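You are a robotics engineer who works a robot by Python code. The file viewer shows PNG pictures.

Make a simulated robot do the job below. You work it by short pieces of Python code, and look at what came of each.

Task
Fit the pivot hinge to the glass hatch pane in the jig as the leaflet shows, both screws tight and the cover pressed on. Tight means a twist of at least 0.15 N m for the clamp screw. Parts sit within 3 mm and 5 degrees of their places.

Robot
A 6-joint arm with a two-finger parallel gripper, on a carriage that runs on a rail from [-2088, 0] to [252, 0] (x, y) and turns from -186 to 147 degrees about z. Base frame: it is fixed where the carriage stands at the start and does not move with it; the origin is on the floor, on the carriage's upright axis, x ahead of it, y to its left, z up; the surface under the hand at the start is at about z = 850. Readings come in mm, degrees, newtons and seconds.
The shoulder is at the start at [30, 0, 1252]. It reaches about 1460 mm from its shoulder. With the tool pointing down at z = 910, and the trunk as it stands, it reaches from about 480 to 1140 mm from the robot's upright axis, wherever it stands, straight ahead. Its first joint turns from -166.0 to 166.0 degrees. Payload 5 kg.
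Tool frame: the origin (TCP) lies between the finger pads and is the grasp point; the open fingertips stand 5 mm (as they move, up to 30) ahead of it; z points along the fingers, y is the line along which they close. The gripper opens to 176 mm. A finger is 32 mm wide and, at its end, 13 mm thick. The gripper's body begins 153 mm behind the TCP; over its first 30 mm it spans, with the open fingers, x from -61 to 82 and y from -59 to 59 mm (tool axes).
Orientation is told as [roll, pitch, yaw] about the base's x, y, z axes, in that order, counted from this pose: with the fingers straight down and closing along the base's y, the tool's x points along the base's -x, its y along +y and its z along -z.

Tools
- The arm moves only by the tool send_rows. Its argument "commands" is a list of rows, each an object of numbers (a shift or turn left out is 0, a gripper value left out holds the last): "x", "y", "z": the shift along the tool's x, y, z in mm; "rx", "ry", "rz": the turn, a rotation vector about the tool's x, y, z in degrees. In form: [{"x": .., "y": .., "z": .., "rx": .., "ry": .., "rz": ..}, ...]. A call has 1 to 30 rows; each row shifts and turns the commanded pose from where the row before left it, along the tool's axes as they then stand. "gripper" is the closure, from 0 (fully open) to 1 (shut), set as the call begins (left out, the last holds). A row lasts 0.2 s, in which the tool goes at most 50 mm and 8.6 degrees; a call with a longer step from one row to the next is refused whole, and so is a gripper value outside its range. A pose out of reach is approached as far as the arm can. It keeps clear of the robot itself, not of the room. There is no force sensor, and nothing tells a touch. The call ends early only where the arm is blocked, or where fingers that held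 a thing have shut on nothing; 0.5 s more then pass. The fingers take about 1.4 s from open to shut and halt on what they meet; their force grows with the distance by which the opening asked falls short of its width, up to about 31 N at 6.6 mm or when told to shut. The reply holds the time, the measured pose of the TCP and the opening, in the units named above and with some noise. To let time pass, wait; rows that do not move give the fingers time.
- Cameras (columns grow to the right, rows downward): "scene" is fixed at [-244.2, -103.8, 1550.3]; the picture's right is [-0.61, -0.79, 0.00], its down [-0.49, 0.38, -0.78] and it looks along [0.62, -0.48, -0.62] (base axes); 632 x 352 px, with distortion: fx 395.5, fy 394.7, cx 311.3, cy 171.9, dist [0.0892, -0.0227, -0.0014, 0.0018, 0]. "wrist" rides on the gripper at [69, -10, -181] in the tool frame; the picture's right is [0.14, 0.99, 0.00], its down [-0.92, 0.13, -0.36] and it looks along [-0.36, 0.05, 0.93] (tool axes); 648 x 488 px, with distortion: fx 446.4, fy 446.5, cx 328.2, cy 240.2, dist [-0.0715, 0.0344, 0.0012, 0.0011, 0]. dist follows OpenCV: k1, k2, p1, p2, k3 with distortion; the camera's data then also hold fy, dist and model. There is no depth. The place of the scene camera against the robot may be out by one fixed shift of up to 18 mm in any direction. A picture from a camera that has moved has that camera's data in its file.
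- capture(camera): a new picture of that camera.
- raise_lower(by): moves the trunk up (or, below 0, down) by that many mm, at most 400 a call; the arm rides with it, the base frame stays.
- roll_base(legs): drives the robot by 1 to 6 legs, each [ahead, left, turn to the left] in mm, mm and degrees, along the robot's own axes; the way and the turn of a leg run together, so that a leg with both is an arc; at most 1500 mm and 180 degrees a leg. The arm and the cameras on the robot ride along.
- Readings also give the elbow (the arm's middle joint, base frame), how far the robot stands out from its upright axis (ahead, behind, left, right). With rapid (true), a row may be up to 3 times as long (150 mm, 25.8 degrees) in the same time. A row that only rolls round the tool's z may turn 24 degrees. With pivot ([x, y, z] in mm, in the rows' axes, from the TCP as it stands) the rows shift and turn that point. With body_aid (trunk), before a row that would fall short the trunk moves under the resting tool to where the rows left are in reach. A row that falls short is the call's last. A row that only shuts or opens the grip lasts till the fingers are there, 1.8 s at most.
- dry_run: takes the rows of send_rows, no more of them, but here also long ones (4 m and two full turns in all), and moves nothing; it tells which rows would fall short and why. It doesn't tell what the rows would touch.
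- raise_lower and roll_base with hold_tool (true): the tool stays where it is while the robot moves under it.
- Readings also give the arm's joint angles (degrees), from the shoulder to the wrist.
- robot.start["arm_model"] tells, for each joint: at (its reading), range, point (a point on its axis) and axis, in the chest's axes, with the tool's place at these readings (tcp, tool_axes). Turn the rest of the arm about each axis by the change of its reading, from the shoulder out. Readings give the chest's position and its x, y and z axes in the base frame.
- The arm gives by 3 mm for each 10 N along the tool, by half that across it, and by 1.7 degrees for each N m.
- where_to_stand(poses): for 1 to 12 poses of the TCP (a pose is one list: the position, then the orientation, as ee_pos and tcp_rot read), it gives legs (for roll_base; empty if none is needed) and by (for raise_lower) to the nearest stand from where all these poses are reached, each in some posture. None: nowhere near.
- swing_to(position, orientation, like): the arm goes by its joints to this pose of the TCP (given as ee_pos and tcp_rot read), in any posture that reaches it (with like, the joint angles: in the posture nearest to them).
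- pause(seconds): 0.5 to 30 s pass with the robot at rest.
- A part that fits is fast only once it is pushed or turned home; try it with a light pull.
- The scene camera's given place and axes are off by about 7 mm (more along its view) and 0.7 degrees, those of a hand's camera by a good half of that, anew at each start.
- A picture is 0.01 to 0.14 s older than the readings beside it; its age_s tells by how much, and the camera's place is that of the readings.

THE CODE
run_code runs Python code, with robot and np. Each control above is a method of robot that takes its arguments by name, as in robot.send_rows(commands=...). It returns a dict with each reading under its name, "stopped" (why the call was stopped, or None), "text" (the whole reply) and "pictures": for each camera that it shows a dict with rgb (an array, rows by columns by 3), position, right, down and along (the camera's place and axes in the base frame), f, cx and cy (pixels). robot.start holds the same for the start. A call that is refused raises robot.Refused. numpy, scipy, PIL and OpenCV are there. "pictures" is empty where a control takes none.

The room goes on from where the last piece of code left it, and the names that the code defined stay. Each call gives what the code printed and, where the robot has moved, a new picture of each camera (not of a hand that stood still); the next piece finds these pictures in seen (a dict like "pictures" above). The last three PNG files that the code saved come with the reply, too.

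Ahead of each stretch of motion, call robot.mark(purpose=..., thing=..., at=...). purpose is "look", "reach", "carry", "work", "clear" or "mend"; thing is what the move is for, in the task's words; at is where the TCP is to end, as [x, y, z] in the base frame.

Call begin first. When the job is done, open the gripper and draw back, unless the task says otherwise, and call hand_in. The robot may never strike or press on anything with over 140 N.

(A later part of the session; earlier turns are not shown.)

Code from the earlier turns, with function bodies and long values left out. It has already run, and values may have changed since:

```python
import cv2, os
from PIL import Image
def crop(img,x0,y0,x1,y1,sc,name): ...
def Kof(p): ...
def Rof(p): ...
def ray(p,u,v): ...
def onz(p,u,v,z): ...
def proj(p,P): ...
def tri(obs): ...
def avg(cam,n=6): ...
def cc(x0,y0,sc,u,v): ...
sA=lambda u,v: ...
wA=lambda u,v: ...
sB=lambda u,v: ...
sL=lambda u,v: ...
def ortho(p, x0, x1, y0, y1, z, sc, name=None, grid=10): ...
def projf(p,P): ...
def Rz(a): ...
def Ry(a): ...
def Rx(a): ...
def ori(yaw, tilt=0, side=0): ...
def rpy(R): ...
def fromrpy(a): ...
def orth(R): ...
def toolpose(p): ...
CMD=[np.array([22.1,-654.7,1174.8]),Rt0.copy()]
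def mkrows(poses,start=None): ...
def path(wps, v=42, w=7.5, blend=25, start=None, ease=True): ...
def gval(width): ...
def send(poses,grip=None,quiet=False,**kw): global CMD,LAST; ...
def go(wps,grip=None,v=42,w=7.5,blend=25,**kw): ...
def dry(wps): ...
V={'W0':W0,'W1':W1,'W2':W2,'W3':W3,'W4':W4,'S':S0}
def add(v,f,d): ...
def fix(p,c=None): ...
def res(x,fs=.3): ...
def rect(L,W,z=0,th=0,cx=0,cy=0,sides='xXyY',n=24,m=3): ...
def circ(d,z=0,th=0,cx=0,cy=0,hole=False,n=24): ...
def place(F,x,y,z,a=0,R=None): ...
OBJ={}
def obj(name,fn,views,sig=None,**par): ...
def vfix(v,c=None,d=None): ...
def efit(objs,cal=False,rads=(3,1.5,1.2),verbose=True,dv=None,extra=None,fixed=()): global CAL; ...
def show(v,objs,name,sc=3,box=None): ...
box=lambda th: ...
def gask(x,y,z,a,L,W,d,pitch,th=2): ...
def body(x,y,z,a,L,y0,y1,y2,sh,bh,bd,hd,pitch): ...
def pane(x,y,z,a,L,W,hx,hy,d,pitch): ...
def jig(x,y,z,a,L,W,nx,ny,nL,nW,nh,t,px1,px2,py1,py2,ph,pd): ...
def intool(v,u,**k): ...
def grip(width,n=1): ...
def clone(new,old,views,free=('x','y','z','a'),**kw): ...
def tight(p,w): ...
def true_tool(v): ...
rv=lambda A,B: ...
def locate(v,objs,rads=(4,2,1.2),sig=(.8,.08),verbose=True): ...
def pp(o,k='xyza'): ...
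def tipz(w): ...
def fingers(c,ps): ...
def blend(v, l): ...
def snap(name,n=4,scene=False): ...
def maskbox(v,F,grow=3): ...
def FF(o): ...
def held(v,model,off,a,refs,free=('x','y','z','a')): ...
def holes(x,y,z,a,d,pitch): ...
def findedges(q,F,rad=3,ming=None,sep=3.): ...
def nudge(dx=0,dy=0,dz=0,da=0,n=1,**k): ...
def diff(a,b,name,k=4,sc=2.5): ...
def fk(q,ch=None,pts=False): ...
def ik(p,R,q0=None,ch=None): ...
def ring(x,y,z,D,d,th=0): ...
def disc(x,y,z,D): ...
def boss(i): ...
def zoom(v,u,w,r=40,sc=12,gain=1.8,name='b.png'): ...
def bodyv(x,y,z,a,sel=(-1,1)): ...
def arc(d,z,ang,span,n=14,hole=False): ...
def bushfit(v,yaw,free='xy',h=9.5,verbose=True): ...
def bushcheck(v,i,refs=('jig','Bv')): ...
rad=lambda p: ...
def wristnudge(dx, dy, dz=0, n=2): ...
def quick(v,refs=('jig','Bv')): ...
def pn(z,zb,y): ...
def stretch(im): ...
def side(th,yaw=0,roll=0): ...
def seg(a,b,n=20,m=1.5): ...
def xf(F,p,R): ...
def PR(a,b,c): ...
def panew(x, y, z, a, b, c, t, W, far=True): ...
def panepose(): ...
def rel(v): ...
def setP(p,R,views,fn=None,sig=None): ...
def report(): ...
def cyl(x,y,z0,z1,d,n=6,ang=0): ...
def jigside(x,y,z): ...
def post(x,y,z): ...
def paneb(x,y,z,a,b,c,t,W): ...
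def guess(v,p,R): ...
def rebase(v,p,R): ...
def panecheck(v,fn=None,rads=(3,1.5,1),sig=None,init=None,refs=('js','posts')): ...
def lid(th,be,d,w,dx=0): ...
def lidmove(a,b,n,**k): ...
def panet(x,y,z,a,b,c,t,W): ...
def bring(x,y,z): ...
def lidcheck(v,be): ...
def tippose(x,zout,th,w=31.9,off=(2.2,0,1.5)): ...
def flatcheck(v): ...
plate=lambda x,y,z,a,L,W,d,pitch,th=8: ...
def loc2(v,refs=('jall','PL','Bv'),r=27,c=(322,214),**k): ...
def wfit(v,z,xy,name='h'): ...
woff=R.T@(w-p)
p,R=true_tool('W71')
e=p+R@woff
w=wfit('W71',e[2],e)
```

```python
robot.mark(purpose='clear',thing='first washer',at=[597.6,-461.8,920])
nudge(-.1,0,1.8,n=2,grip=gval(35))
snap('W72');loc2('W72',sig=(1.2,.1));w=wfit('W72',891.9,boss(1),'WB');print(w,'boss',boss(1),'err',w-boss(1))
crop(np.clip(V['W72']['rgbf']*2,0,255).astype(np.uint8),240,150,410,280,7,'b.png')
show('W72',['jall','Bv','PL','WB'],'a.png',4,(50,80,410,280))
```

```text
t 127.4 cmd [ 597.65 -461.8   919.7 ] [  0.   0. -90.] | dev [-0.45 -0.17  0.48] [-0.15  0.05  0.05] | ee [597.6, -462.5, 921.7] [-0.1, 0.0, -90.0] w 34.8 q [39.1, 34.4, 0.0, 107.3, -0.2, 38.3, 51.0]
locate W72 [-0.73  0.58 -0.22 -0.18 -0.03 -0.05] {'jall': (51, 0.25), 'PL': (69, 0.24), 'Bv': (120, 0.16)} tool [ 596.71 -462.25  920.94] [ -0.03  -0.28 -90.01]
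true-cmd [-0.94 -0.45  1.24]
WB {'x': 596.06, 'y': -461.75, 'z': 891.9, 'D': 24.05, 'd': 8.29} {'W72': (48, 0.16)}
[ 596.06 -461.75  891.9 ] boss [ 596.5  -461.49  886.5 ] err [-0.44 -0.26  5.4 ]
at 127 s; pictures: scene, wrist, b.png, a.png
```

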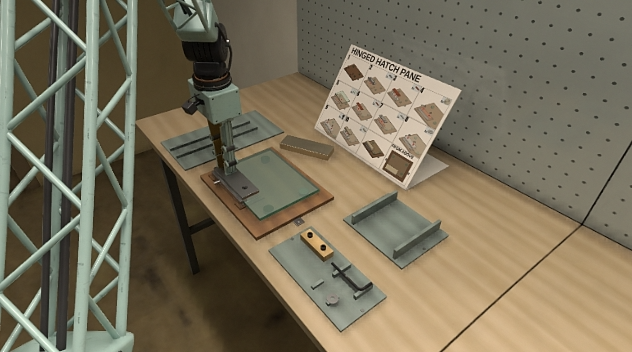

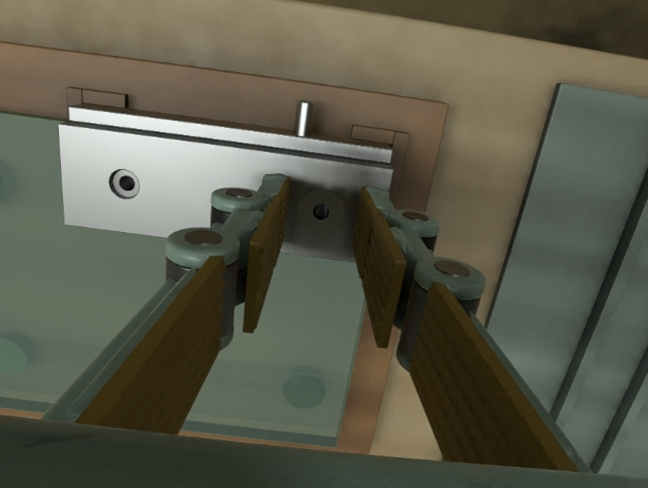

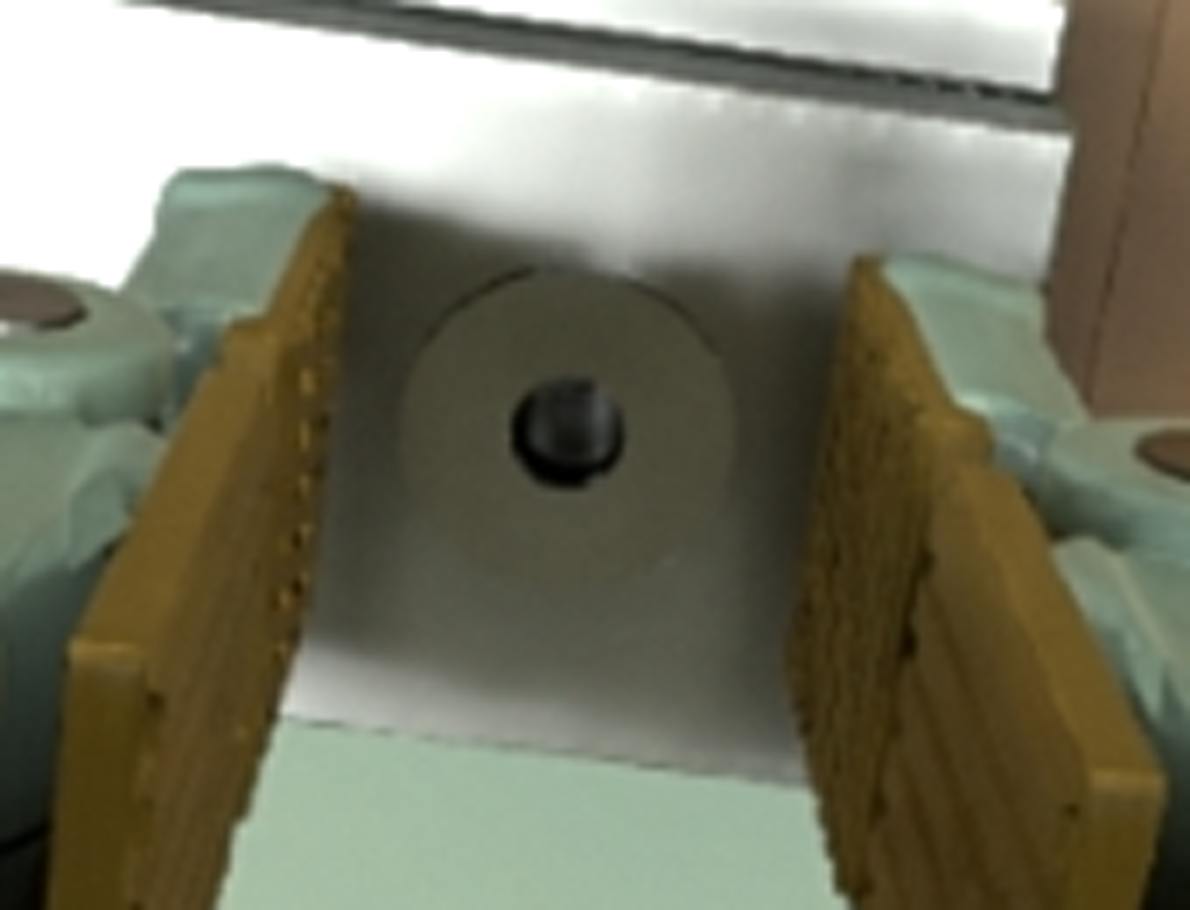

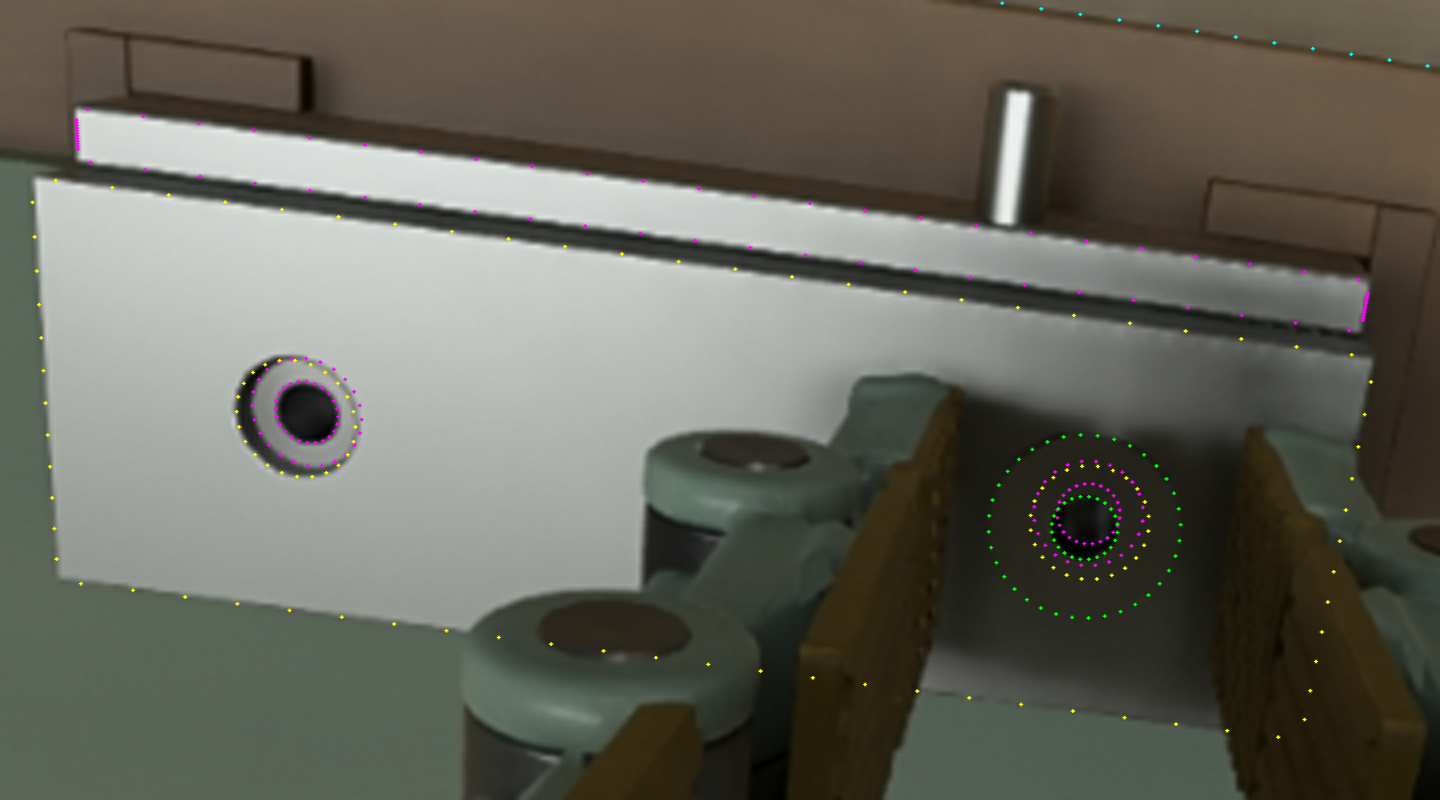

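```python
wps=[((597.5,-461.8,936),None),((570,-460,950),None),((125,-437,945),None),((103,-435.6,912),None),((103,-435.6,891.8),None)]
dry(wps)
robot.mark(purpose='reach',thing='second washer',at=[102.3,-437.3,891])
go(wps,blend=12)
snap('W73');locate('W73',['wa1','tray1']);print('true-cmd',true_tool('W73')[0]-CMD[0])
show('W73',['wa1','tray1','blk'],'a.png',2,(0,0,648,488))
```

```text
every row is in reach
t 131.0 cmd [ 103.  -435.6  891.8] [  0.   0. -90.] | dev [-0.53 -2.93 -0.62] [-0.04 -0.17  0.03] | ee [102.6, -437.5, 891.6] [0.1, 0.1, -90.0] w 35.2 q [80.7, 22.1, 0.0, 144.0, 0.6, 13.9, 8.7]
locate W73 [ 0.18  0.07 -0.36  0.03 -0.01 -0.04] {'wa1': (60, 0.07), 'tray1': (31, 0.22)} tool [ 102.69 -437.86  891.  ] [  0.16   0.03 -90.02]
true-cmd [-0.31 -2.26 -0.8 ]
at 131 s; pictures: scene, wrist, a.png
```

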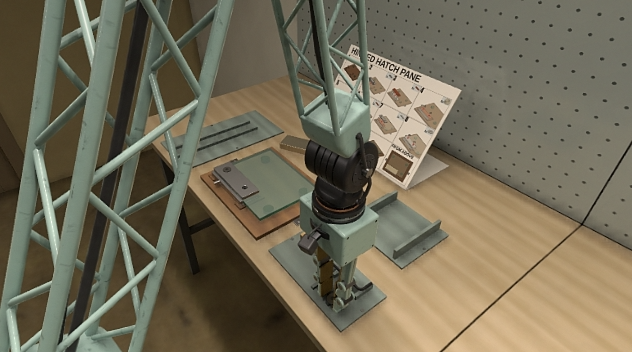

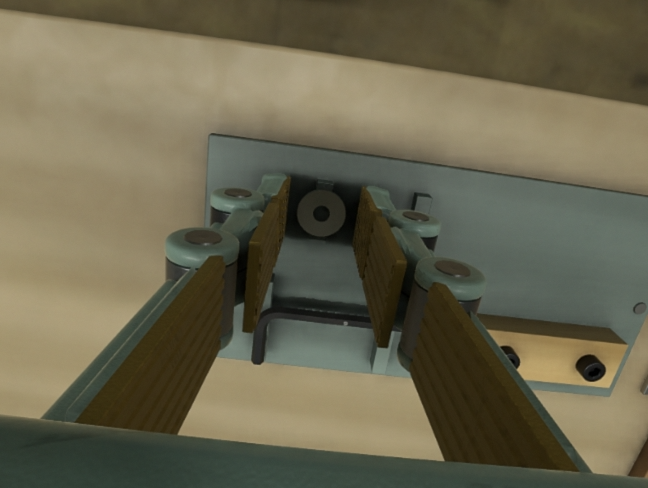

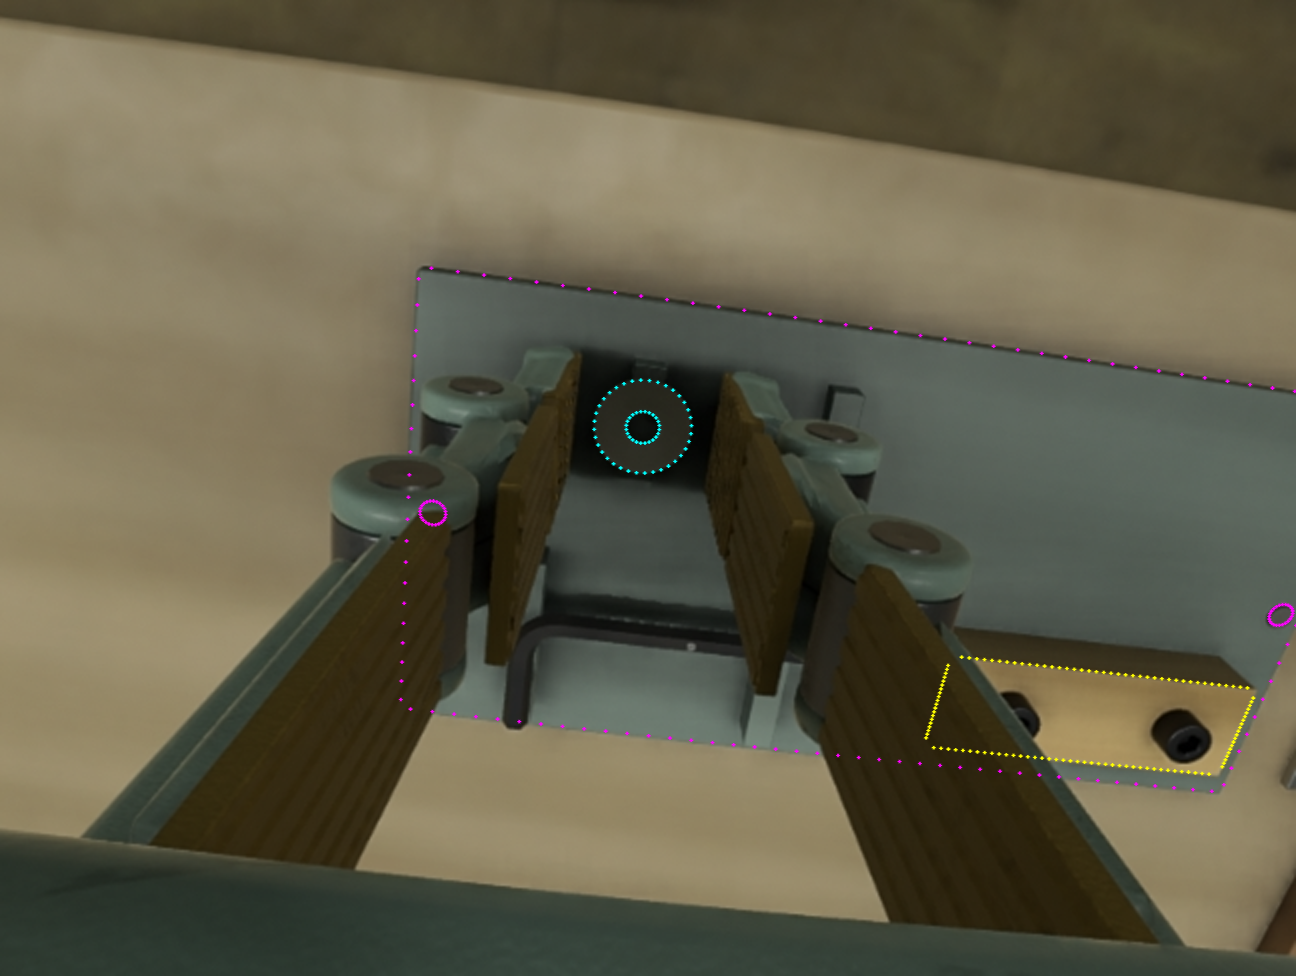

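```python
r=grip(20.5)
snap('W74');locate('W74',['wa1','tray1']);w=wfit('W74',864.43,(102.4,-437.3));p,R=true_tool('W74');woff=R.T@(w-p);print('woff',woff)
if 21.5<r['grip_width']<25.5:
    robot.mark(purpose='carry',thing='second washer',at=[496.5,-461.4,920])
    go([((103,-435.6,913),None),((135,-437,945),None),((480,-460.5,942),None),((497.3,-461.3,922.5),None)],blend=14)
    snap('W75');loc2('W75',sig=(1.2,.1));p,R=true_tool('W75');e=p+R@woff;w=wfit('W75',e[2],e);print(e,w,'boss',boss(-1),'err',w-boss(-1))
    show('W75',['jall','Bv','PL','h','WB'],'a.png',4,(230,120,590,320))
zoom('W73',330,320,45,12,2,'b.png');
```

```text
t 131.9 cmd [ 103.  -435.6  891.8] [  0.   0. -90.] | dev [-0.58 -2.87 -0.14] [-0.11 -0.09  0.04] | ee [102.5, -437.5, 892.0] [0.0, 0.0, -89.9] w 23.8 q [80.6, 22.0, 0.0, 144.0, 0.2, 13.9, 9.1]
locate W74 [-0.31  0.19 -0.39  0.01 -0.05 -0.02] {'wa1': (47, 0.1), 'tray1': (29, 0.19)} tool [ 102.3  -437.77  891.44] [  0.12  -0.07 -89.96]
h {'x': 102.34, 'y': -437.31, 'z': 864.43, 'D': 24.05, 'd': 8.29} {'W74': (47, 0.14)}
woff [ 0.5  -0.02 27.01]
t 134.9 cmd [ 497.3 -461.3  922.5] [  0.   0. -90.] | dev [-0.7  -0.81  1.33] [-0.19  0.04  0.01] | ee [496.7, -461.6, 922.8] [-0.1, -0.1, -90.0] w 23.8 q [44.6, 29.8, 0.0, 117.1, -0.2, 33.1, 45.5]
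locate W75 [ 0.06  0.03 -0.45 -0.08  0.06  0.02] {'jall': (103, 0.15), 'PL': (23, 0.12), 'Bv': (87, 0.13)} tool [ 496.53 -462.08  922.95] [ -0.12  -0.24 -89.97]
true-cmd [-0.77 -0.78  0.45]
h {'x': 496.46, 'y': -461.73, 'z': 895.94, 'D': 24.05, 'd': 8.29} {'W75': (45, 0.13)}
[ 496.45 -461.69  895.94] [ 496.46 -461.73  895.94] boss [ 496.5  -461.35  886.5 ] err [-0.04 -0.38  9.44]
at 135 s; pictures: scene, wrist, a.png, b.png
```

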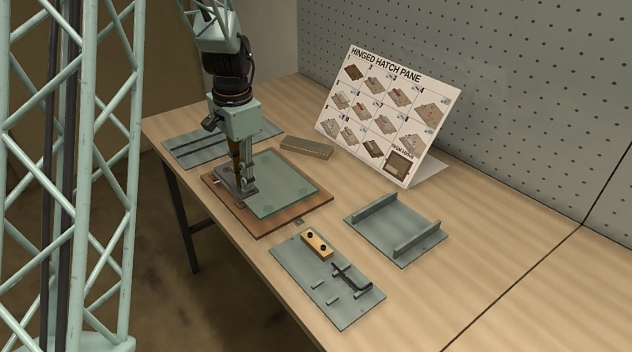

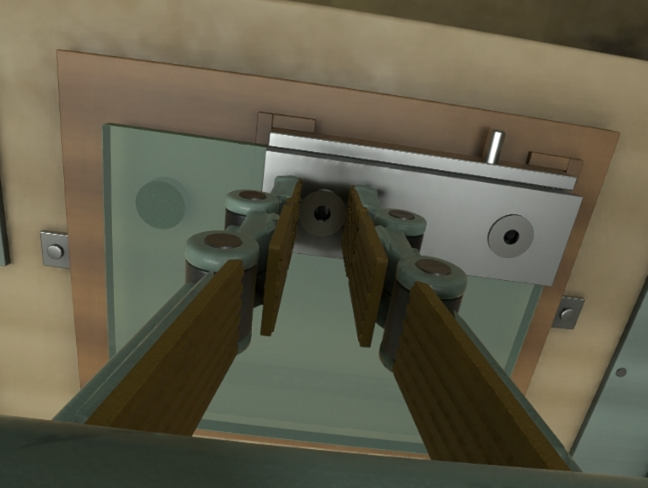

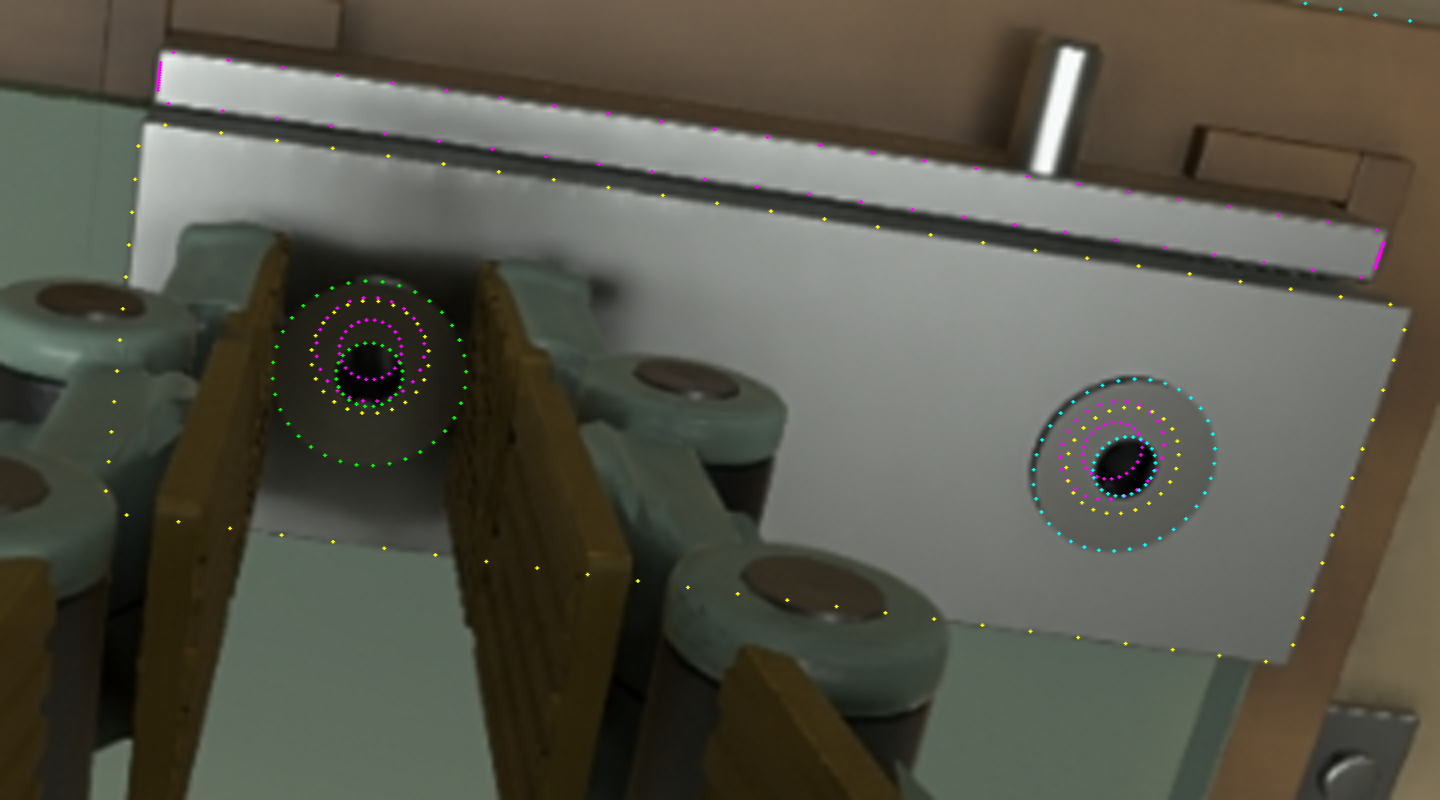

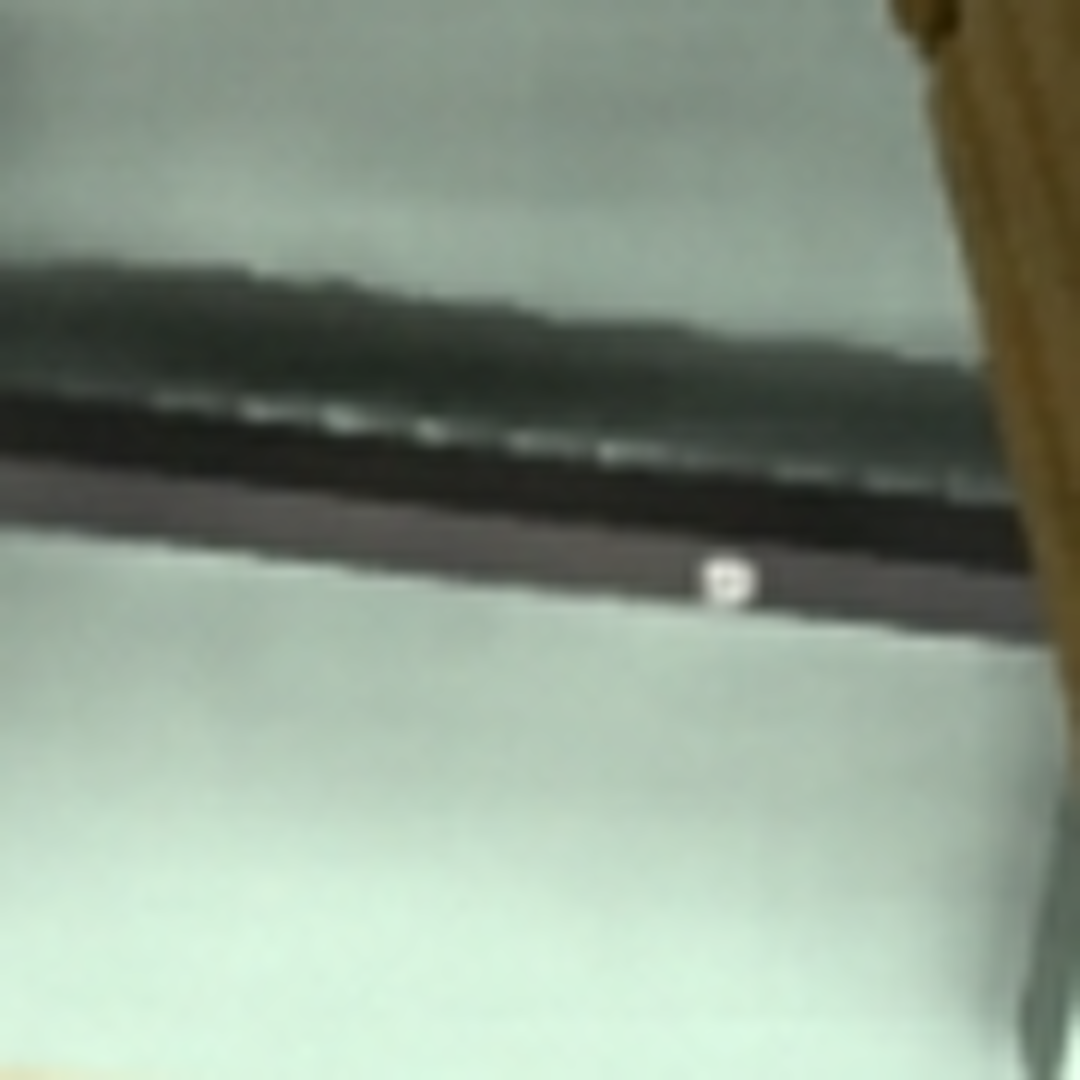

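```python
nudge(.05,.35,-2.7,n=2)
snap('W76');loc2('W76',sig=(1.2,.1));p,R=true_tool('W76');e=p+R@woff;w=wfit('W76',e[2],e);er=w-boss(-1);print('err',er)
if np.hypot(*er[:2])<.65:
    robot.mark(purpose='clear',thing='second washer',at=[497,-461,920])
    grip(32)
    snap('W77');loc2('W77',sig=(1.2,.1));w=wfit('W77',891.9,boss(-1),'WA');print('err',w-boss(-1))
    show('W77',['jall','Bv','PL','WA','WB'],'a.png',4,(230,120,590,320))
```

```text
t 135.8 cmd [ 497.35 -460.95  919.8 ] [  0.   0. -90.] | dev [ 0.42 -1.1   0.75] [-0.11 -0.06  0.08] | ee [496.9, -462.4, 921.4] [0.1, 0.0, -89.9] w 23.8 q [44.7, 29.9, 0.0, 117.3, 0.0, 32.6, 45.3]
locate W76 [ 0.33  0.99 -0.5  -0.19  0.08 -0.06] {'jall': (104, 0.21), 'PL': (33, 0.25), 'Bv': (88, 0.14)} tool [ 497.29 -461.86  920.74] [ -0.01  -0.27 -89.97]
true-cmd [-0.06 -0.91  0.94]
h {'x': 497.22, 'y': -461.53, 'z': 893.73, 'D': 24.05, 'd': 8.29} {'W76': (45, 0.13)}
err [ 0.72 -0.18  7.23]
at 136 s; pictures: scene, wrist
```

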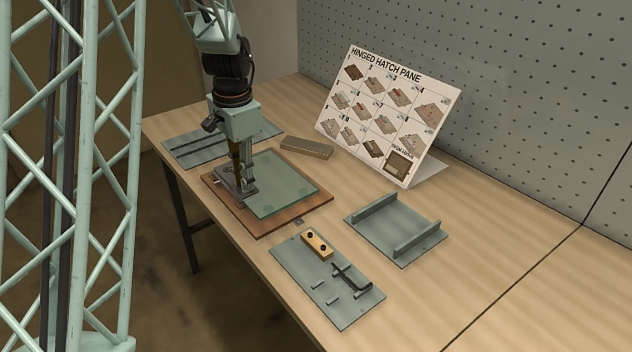

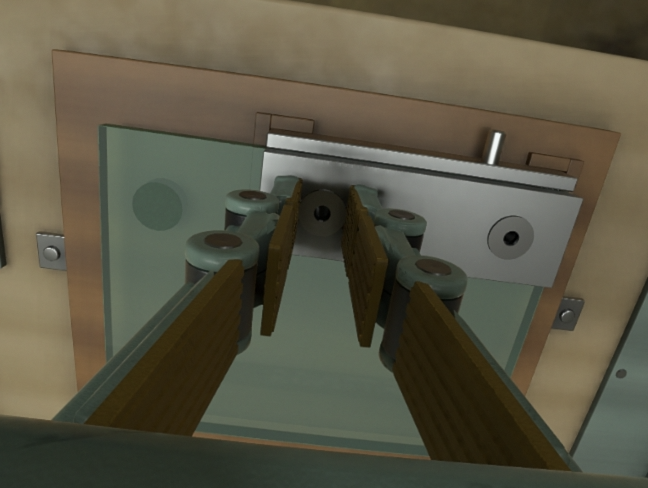

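```python
nudge(-.6,.15,.3,n=1)
snap('W77');loc2('W77',sig=(1.2,.1));p,R=true_tool('W77');e=p+R@woff;w=wfit('W77',e[2],e);er=w-boss(-1);print('err',er)
if np.hypot(*er[:2])<.65:
    robot.mark(purpose='clear',thing='second washer',at=[497,-461,920])
    grip(32)
    snap('W78');loc2('W78',sig=(1.2,.1));w=wfit('W78',891.9,boss(-1),'WA');print('err',w-boss(-1))
    show('W78',['jall','Bv','PL','WA','WB'],'a.png',4,(230,120,590,320))
```

```text
t 136.5 cmd [ 496.75 -460.8   920.1 ] [  0.   0. -90.] | dev [-2.41 -0.67  0.2 ] [-0.15 -0.1   0.03] | ee [495.4, -460.6, 920.8] [0.1, 0.0, -89.9] w 23.8 q [44.8, 29.9, 0.0, 117.4, 0.0, 32.5, 45.1]
locate W77 [ 0.78 -0.52  0.03 -0.18 -0.02 -0.03] {'jall': (103, 0.16), 'PL': (29, 0.2), 'Bv': (86, 0.13)} tool [ 495.68 -462.13  920.79] [  0.12  -0.28 -89.98]
true-cmd [-1.07 -1.33  0.69]
h {'x': 495.73, 'y': -461.8, 'z': 893.78, 'D': 24.05, 'd': 8.29} {'W77': (43, 0.15)}
err [-0.77 -0.45  7.28]
at 137 s; pictures: scene, wrist
```

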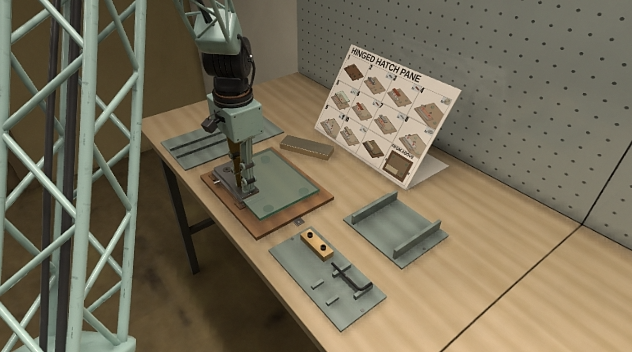

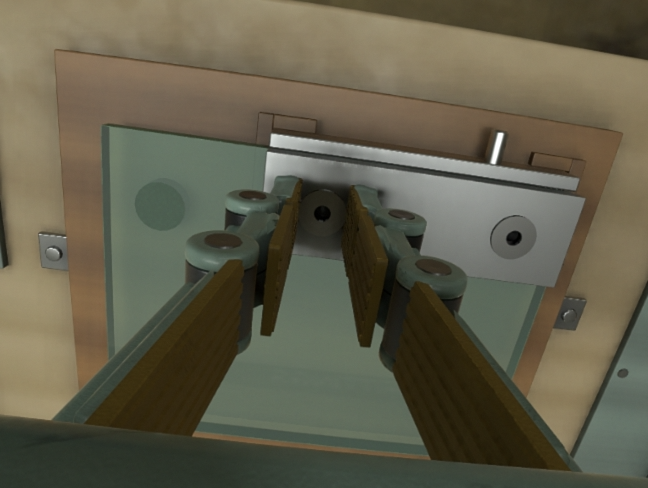

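```python
nudge(.45,.2,-.6,n=1)
snap('W78');loc2('W78',sig=(1.2,.1));p,R=true_tool('W78');e=p+R@woff;w=wfit('W78',e[2],e);er=w-boss(-1);print('err',er)
if np.hypot(*er[:2])<1.0:
    robot.mark(purpose='clear',thing='second washer',at=[497,-461,920])
    grip(32)
    snap('W79');loc2('W79',sig=(1.2,.1));w=wfit('W79',891.9,boss(-1),'WA');print('err',w-boss(-1))
    show('W79',['jall','Bv','PL','WA','WB'],'a.png',4,(230,120,590,320))
```

```text
t 137.1 cmd [ 497.2 -460.6  919.5] [  0.   0. -90.] | dev [-1.11 -2.11  1.86] [-0.22  0.11  0.04] | ee [495.2, -460.7, 920.5] [0.0, 0.0, -89.9] w 23.8 q [44.6, 30.0, 0.0, 117.2, -0.2, 32.7, 45.5]
locate W78 [ 1.48  0.11 -0.72 -0.1   0.03 -0.03] {'jall': (104, 0.15), 'PL': (33, 0.13), 'Bv': (90, 0.19)} tool [ 497.   -461.92  920.32] [ -0.1   -0.25 -89.98]
true-cmd [-0.2  -1.32  0.82]
h {'x': 496.87, 'y': -461.58, 'z': 893.3, 'D': 24.05, 'd': 8.29} {'W78': (43, 0.1)}
err [ 0.37 -0.23  6.8 ]
t 137.9 cmd [ 497.2 -460.6  919.5] [  0.   0. -90.] | dev [-1.25 -2.09  2.35] [-0.21  0.12  0.03] | ee [495.1, -460.6, 921.0] [0.0, 0.0, -89.9] w 32.2 q [44.6, 30.0, 0.0, 117.2, -0.2, 32.8, 45.5]
locate W79 [ 1.44  0.15 -0.65 -0.1   0.01 -0.04] {'jall': (100, 0.16), 'PL': (31, 0.13), 'Bv': (85, 0.19)} tool [ 496.88 -461.84  920.89] [ -0.1   -0.25 -89.99]
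true-cmd [-0.32 -1.24  1.39]
WA {'x': 496.89, 'y': -461.56, 'z': 891.9, 'D': 24.05, 'd': 8.29} {'W79': (50, 0.14)}
err [ 0.39 -0.21  5.4 ]
at 138 s; pictures: scene, wrist, a.png
```

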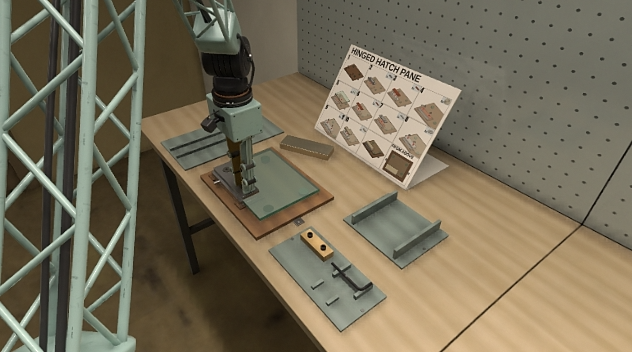

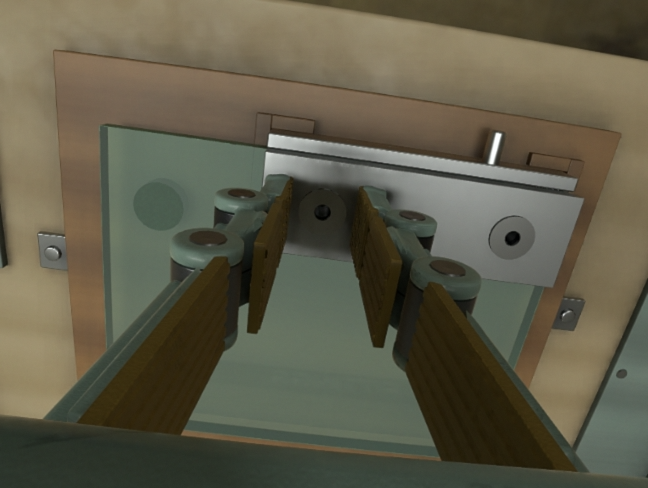

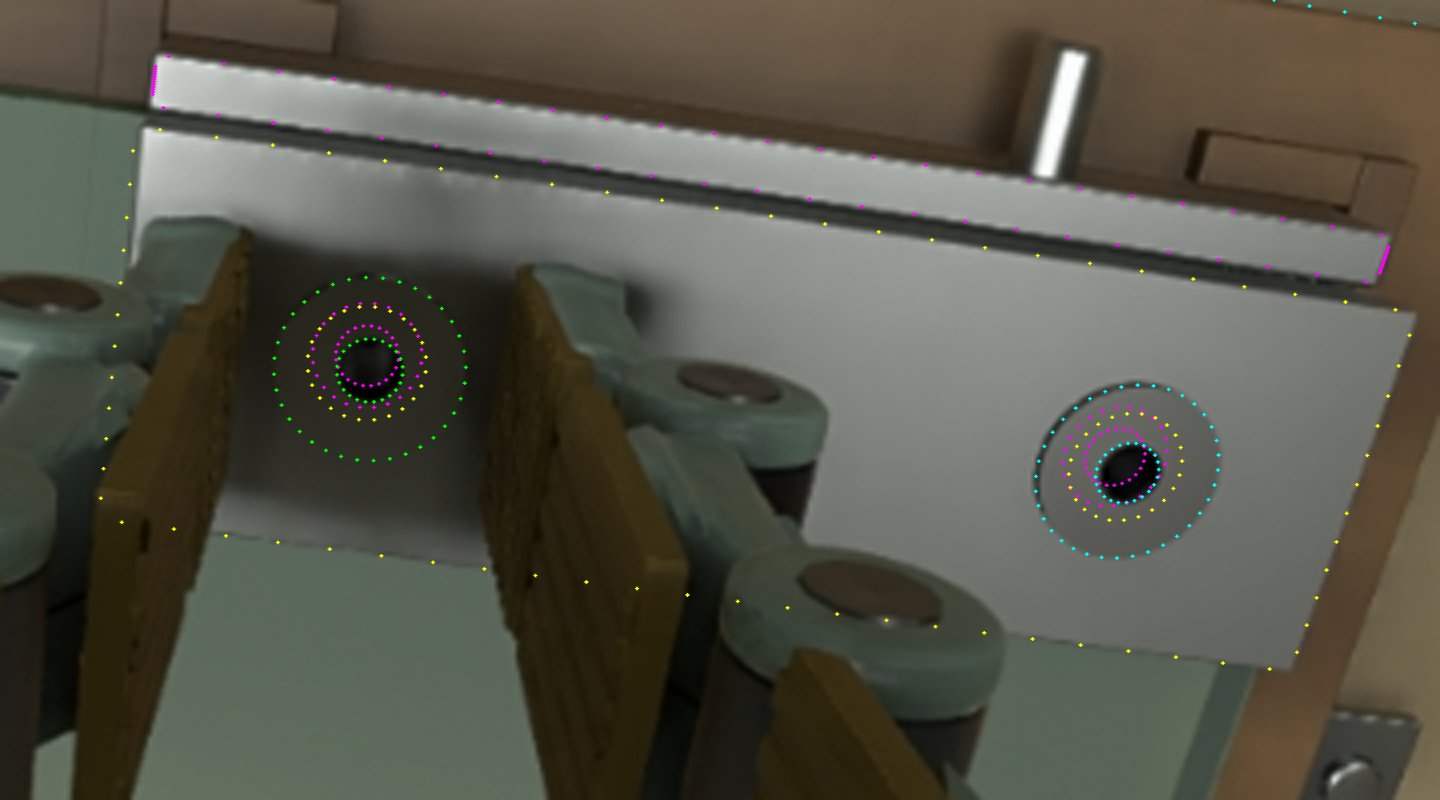

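```python
obj('PLo',lambda x,y,z,a,L,W:place([rect(L,W,0,0,n=40)],x,y,z,a),['W78','W79','W72'],sig=dict(z=.3),x=546.7,y=-461.4,z=889.9,a=-.15,L=163.6,W=51.6);efit(['PLo'])
clone('WB','WB',['W72','W75','W78','W79'],free=('x','y','z'));efit(['WB'])
def screw(x,y,z,D): return place([circ(D,0,8,n=32)],x,y,z)
for k in ['W0','W1','W20','W53','W73','W74']: print(k,projf(vfix(k),[[212.3,-502.1,879.7],[262.3,-502.1,879.7]]).round(0).tolist())
obj('s1',screw,['W0','W1','W20'],x=212.3,y=-502.1,z=879.7,D=13)
obj('s2',screw,['W0','W1','W20','W53','W73'],x=262.3,y=-502.1,z=879.7,D=13)
locate('W53',['jall','blk']);locate('W73',['wa1','tray1','blk'])
efit(['s1','s2'])
ims=[cv2.resize(show(v,['s2'],None,12),(600,600)) for v in ['W1','W20','W53','W73'] if np.all(projf(vfix(v),pp('s2','xyz'))[0]<[640,480])]
Image.fromarray(np.clip(np.hstack(ims)*1.8,0,255).astype(np.uint8)).save('a.png');print(OBJ['blk']['par'])
```

```text
PLo {'x': 546.72, 'y': -461.24, 'z': 890.15, 'a': -0.21, 'L': 163.07, 'W': 51.18} {'W78': (76, 0.09), 'W79': (75, 0.08), 'W72': (80, 0.09)}
WB {'x': 596.1, 'y': -461.7, 'z': 892.43, 'D': 24.05, 'd': 8.29} {'W72': (48, 0.25), 'W75': (60, 0.18), 'W78': (60, 0.22), 'W79': (52, 0.18)}
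W0 [[424.0, 310.0], [416.0, 344.0]]
W1 [[369.0, 18.0], [409.0, 53.0]]
W20 [[325.0, 278.0], [394.0, 310.0]]
W53 [[-251.0, 271.0], [27.0, 229.0]]
W73 [[508.0, 363.0], [594.0, 371.0]]
W74 [[508.0, 362.0], [594.0, 371.0]]
locate W53 [-1.49  0.01 -0.8   0.01 -0.08 -0.01] {'jall': (133, 0.13), 'blk': (41, 0.18)} tool [ 366.59 -513.91  907.13] [ 49.96  -0.22 -89.91]
locate W73 [ 0.16  0.03 -0.53  0.03 -0.    0.  ] {'wa1': (60, 0.08), 'tray1': (33, 0.29), 'blk': (47, 0.06)} tool [ 102.7  -437.9   890.84] [  0.15   0.03 -89.98]
s1 {'x': 212.22, 'y': -502.22, 'z': 879.96, 'D': 12.7} {'W0': (22, 0.2), 'W1': (20, 0.25), 'W20': (27, 0.1)}
s2 {'x': 262.31, 'y': -502.22, 'z': 879.73, 'D': 12.65} {'W0': (25, 0.13), 'W1': (20, 0.37), 'W20': (28, 0.09), 'W53': (29, 0.16), 'W73': (26, 0.04)}
{'x': np.float64(237.25359360933928), 'y': np.float64(-502.20649193284316), 'z': np.float64(871.8035397728987), 'a': np.float64(0.06034070849067863), 'L': np.float64(89.70415159379016), 'W': np.float64(29.819566620597147)}
at 138 s; pictures: none, as the robot has not moved
```

```python
robot.mark(purpose='reach',thing='first screw',at=[262.3,-502.2,902])
wps=[((497,-461,936),ori(-90)),((470,-466,950),ori(-80)),((280,-499,945),ori(-6)),((262.9,-501.4,916),ori(0))]
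dry(wps)
ps=path(wps,42,8.2,10)
send(ps[:2],quiet=True) if False else None
go(wps,w=8.2,blend=10,grip=gval(27))
snap('W80');locate('W80',['blk','tray1','s2','s1']);print('true-cmd',true_tool('W80')[0]-CMD[0])
show('W80',['blk','tray1','s2','s1'],'a.png',2,(0,0,648,488));zoom('W80',322,212,45,12,2.5,'b.png');
```

```text
every row is in reach
t 141.2 cmd [ 262.9 -501.4  916. ] [0. 0. 0.] | dev [-0.4  -0.14 -0.02] [ 0.14 -0.12  0.03] | ee [262.3, -501.9, 917.8] [0.2, 0.0, 0.1] w 26.4 q [65.2, 24.7, 0.0, 130.1, 0.1, 25.4, -65.3]
locate W80 [ 0.03  0.22 -0.15 -0.01 -0.06 -0.01] {'blk': (89, 0.22), 'tray1': (38, 0.15), 's2': (25, 0.18), 's1': (22, 0.35)} tool [ 262.61 -501.54  916.81] [ 0.15 -0.14  0.04]
true-cmd [-0.29 -0.14  0.81]
at 141 s; pictures: scene, wrist, a.png, b.png
```

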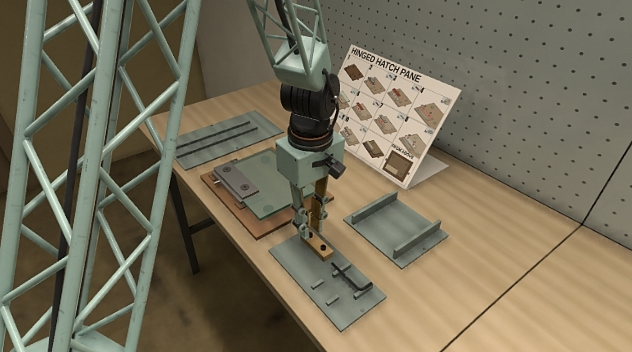

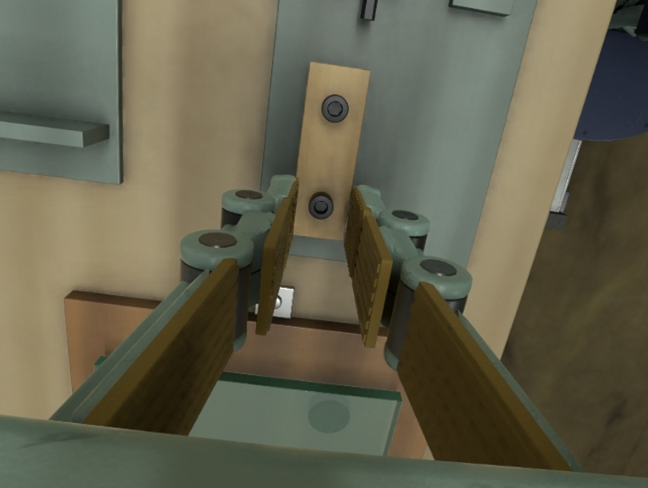

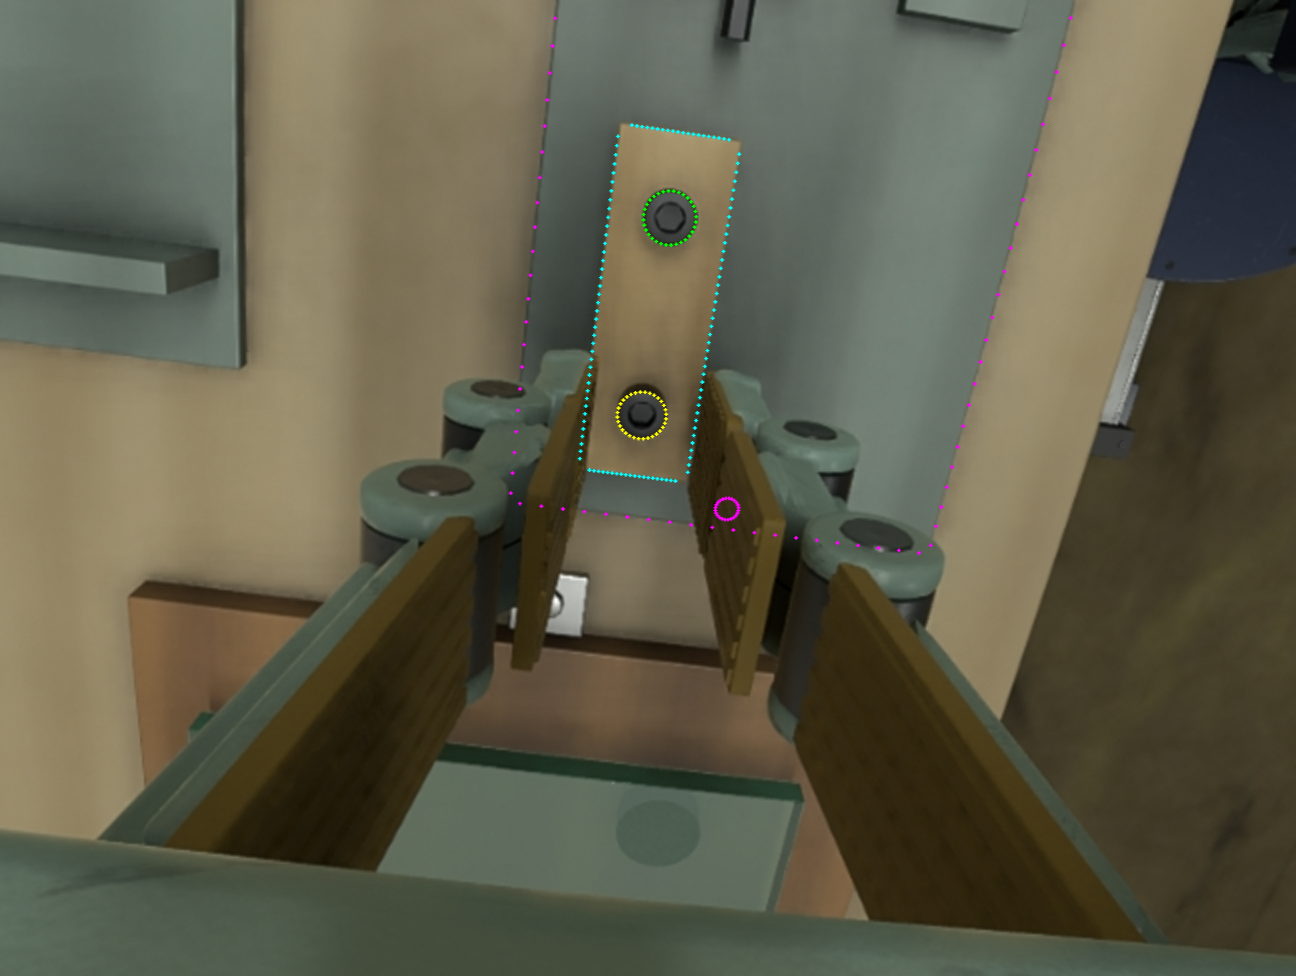

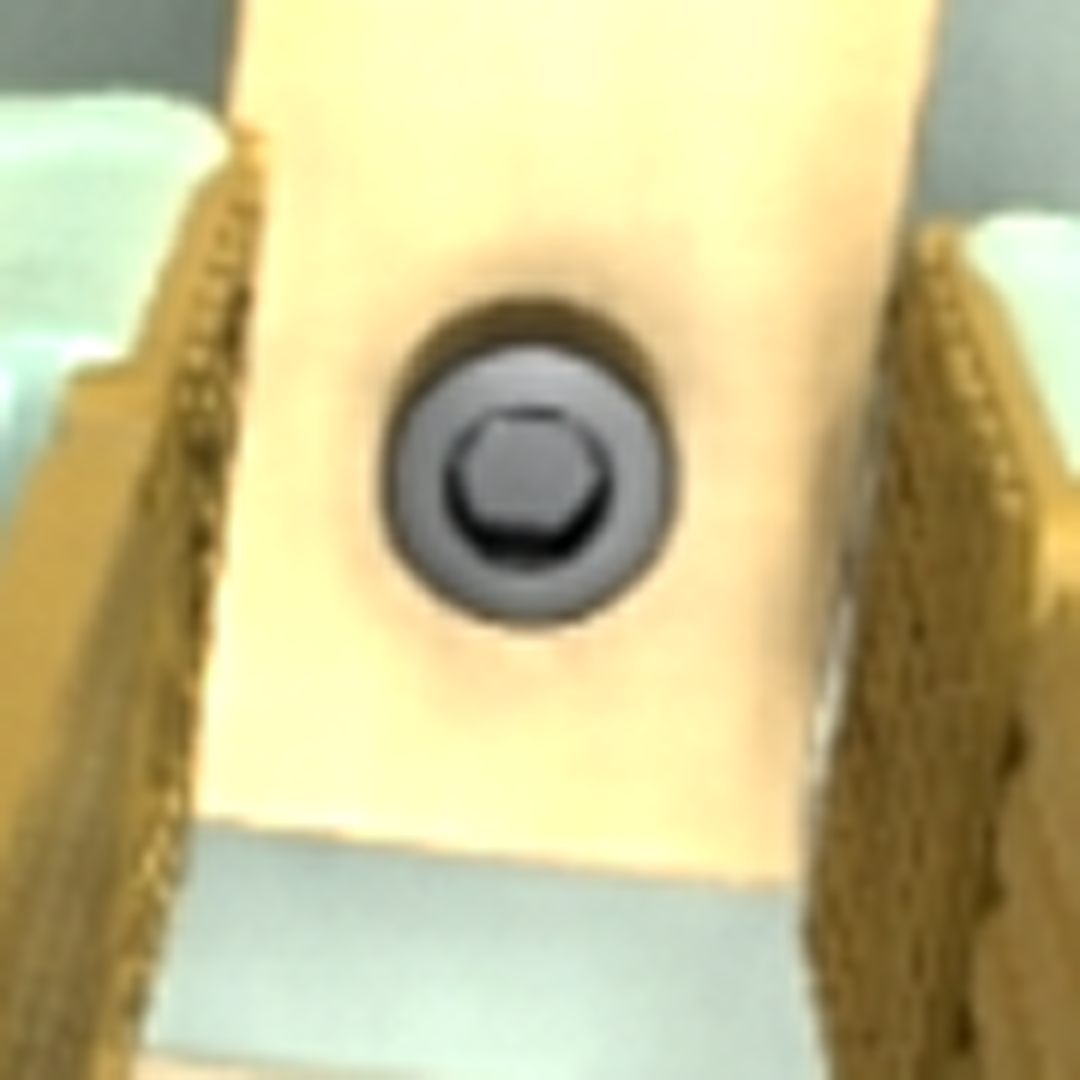

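```python
go([((262.6,-501.9,902.2),None)],grip=gval(20))
snap('W81');locate('W81',['blk','tray1','s2','s1']);p,R=true_tool('W81');print('true-cmd',p-CMD[0],'screw in tool',R.T@(pp('s2','xyz')-p))
zoom('W81',322,212,45,12,2.5,'b.png');
```

```text
t 142.0 cmd [ 262.6 -501.9  902.2] [0. 0. 0.] | dev [-0.68 -0.13  0.69] [0.07 0.03 0.04] | ee [260.9, -502.5, 903.7] [0.2, 0.0, 0.1] w 20.3 q [65.2, 25.9, 0.0, 130.6, 0.0, 23.6, -65.3]
locate W81 [ 0.27 -0.04 -0.84 -0.04 -0.07  0.  ] {'blk': (80, 0.25), 'tray1': (36, 0.17), 's2': (26, 0.2), 's1': (22, 0.35)} tool [ 261.9  -502.42  902.53] [ 0.08 -0.05  0.06]
true-cmd [-0.7  -0.52  0.33] screw in tool [-0.39  0.17 22.8 ]
at 142 s; pictures: scene, wrist, b.png
```

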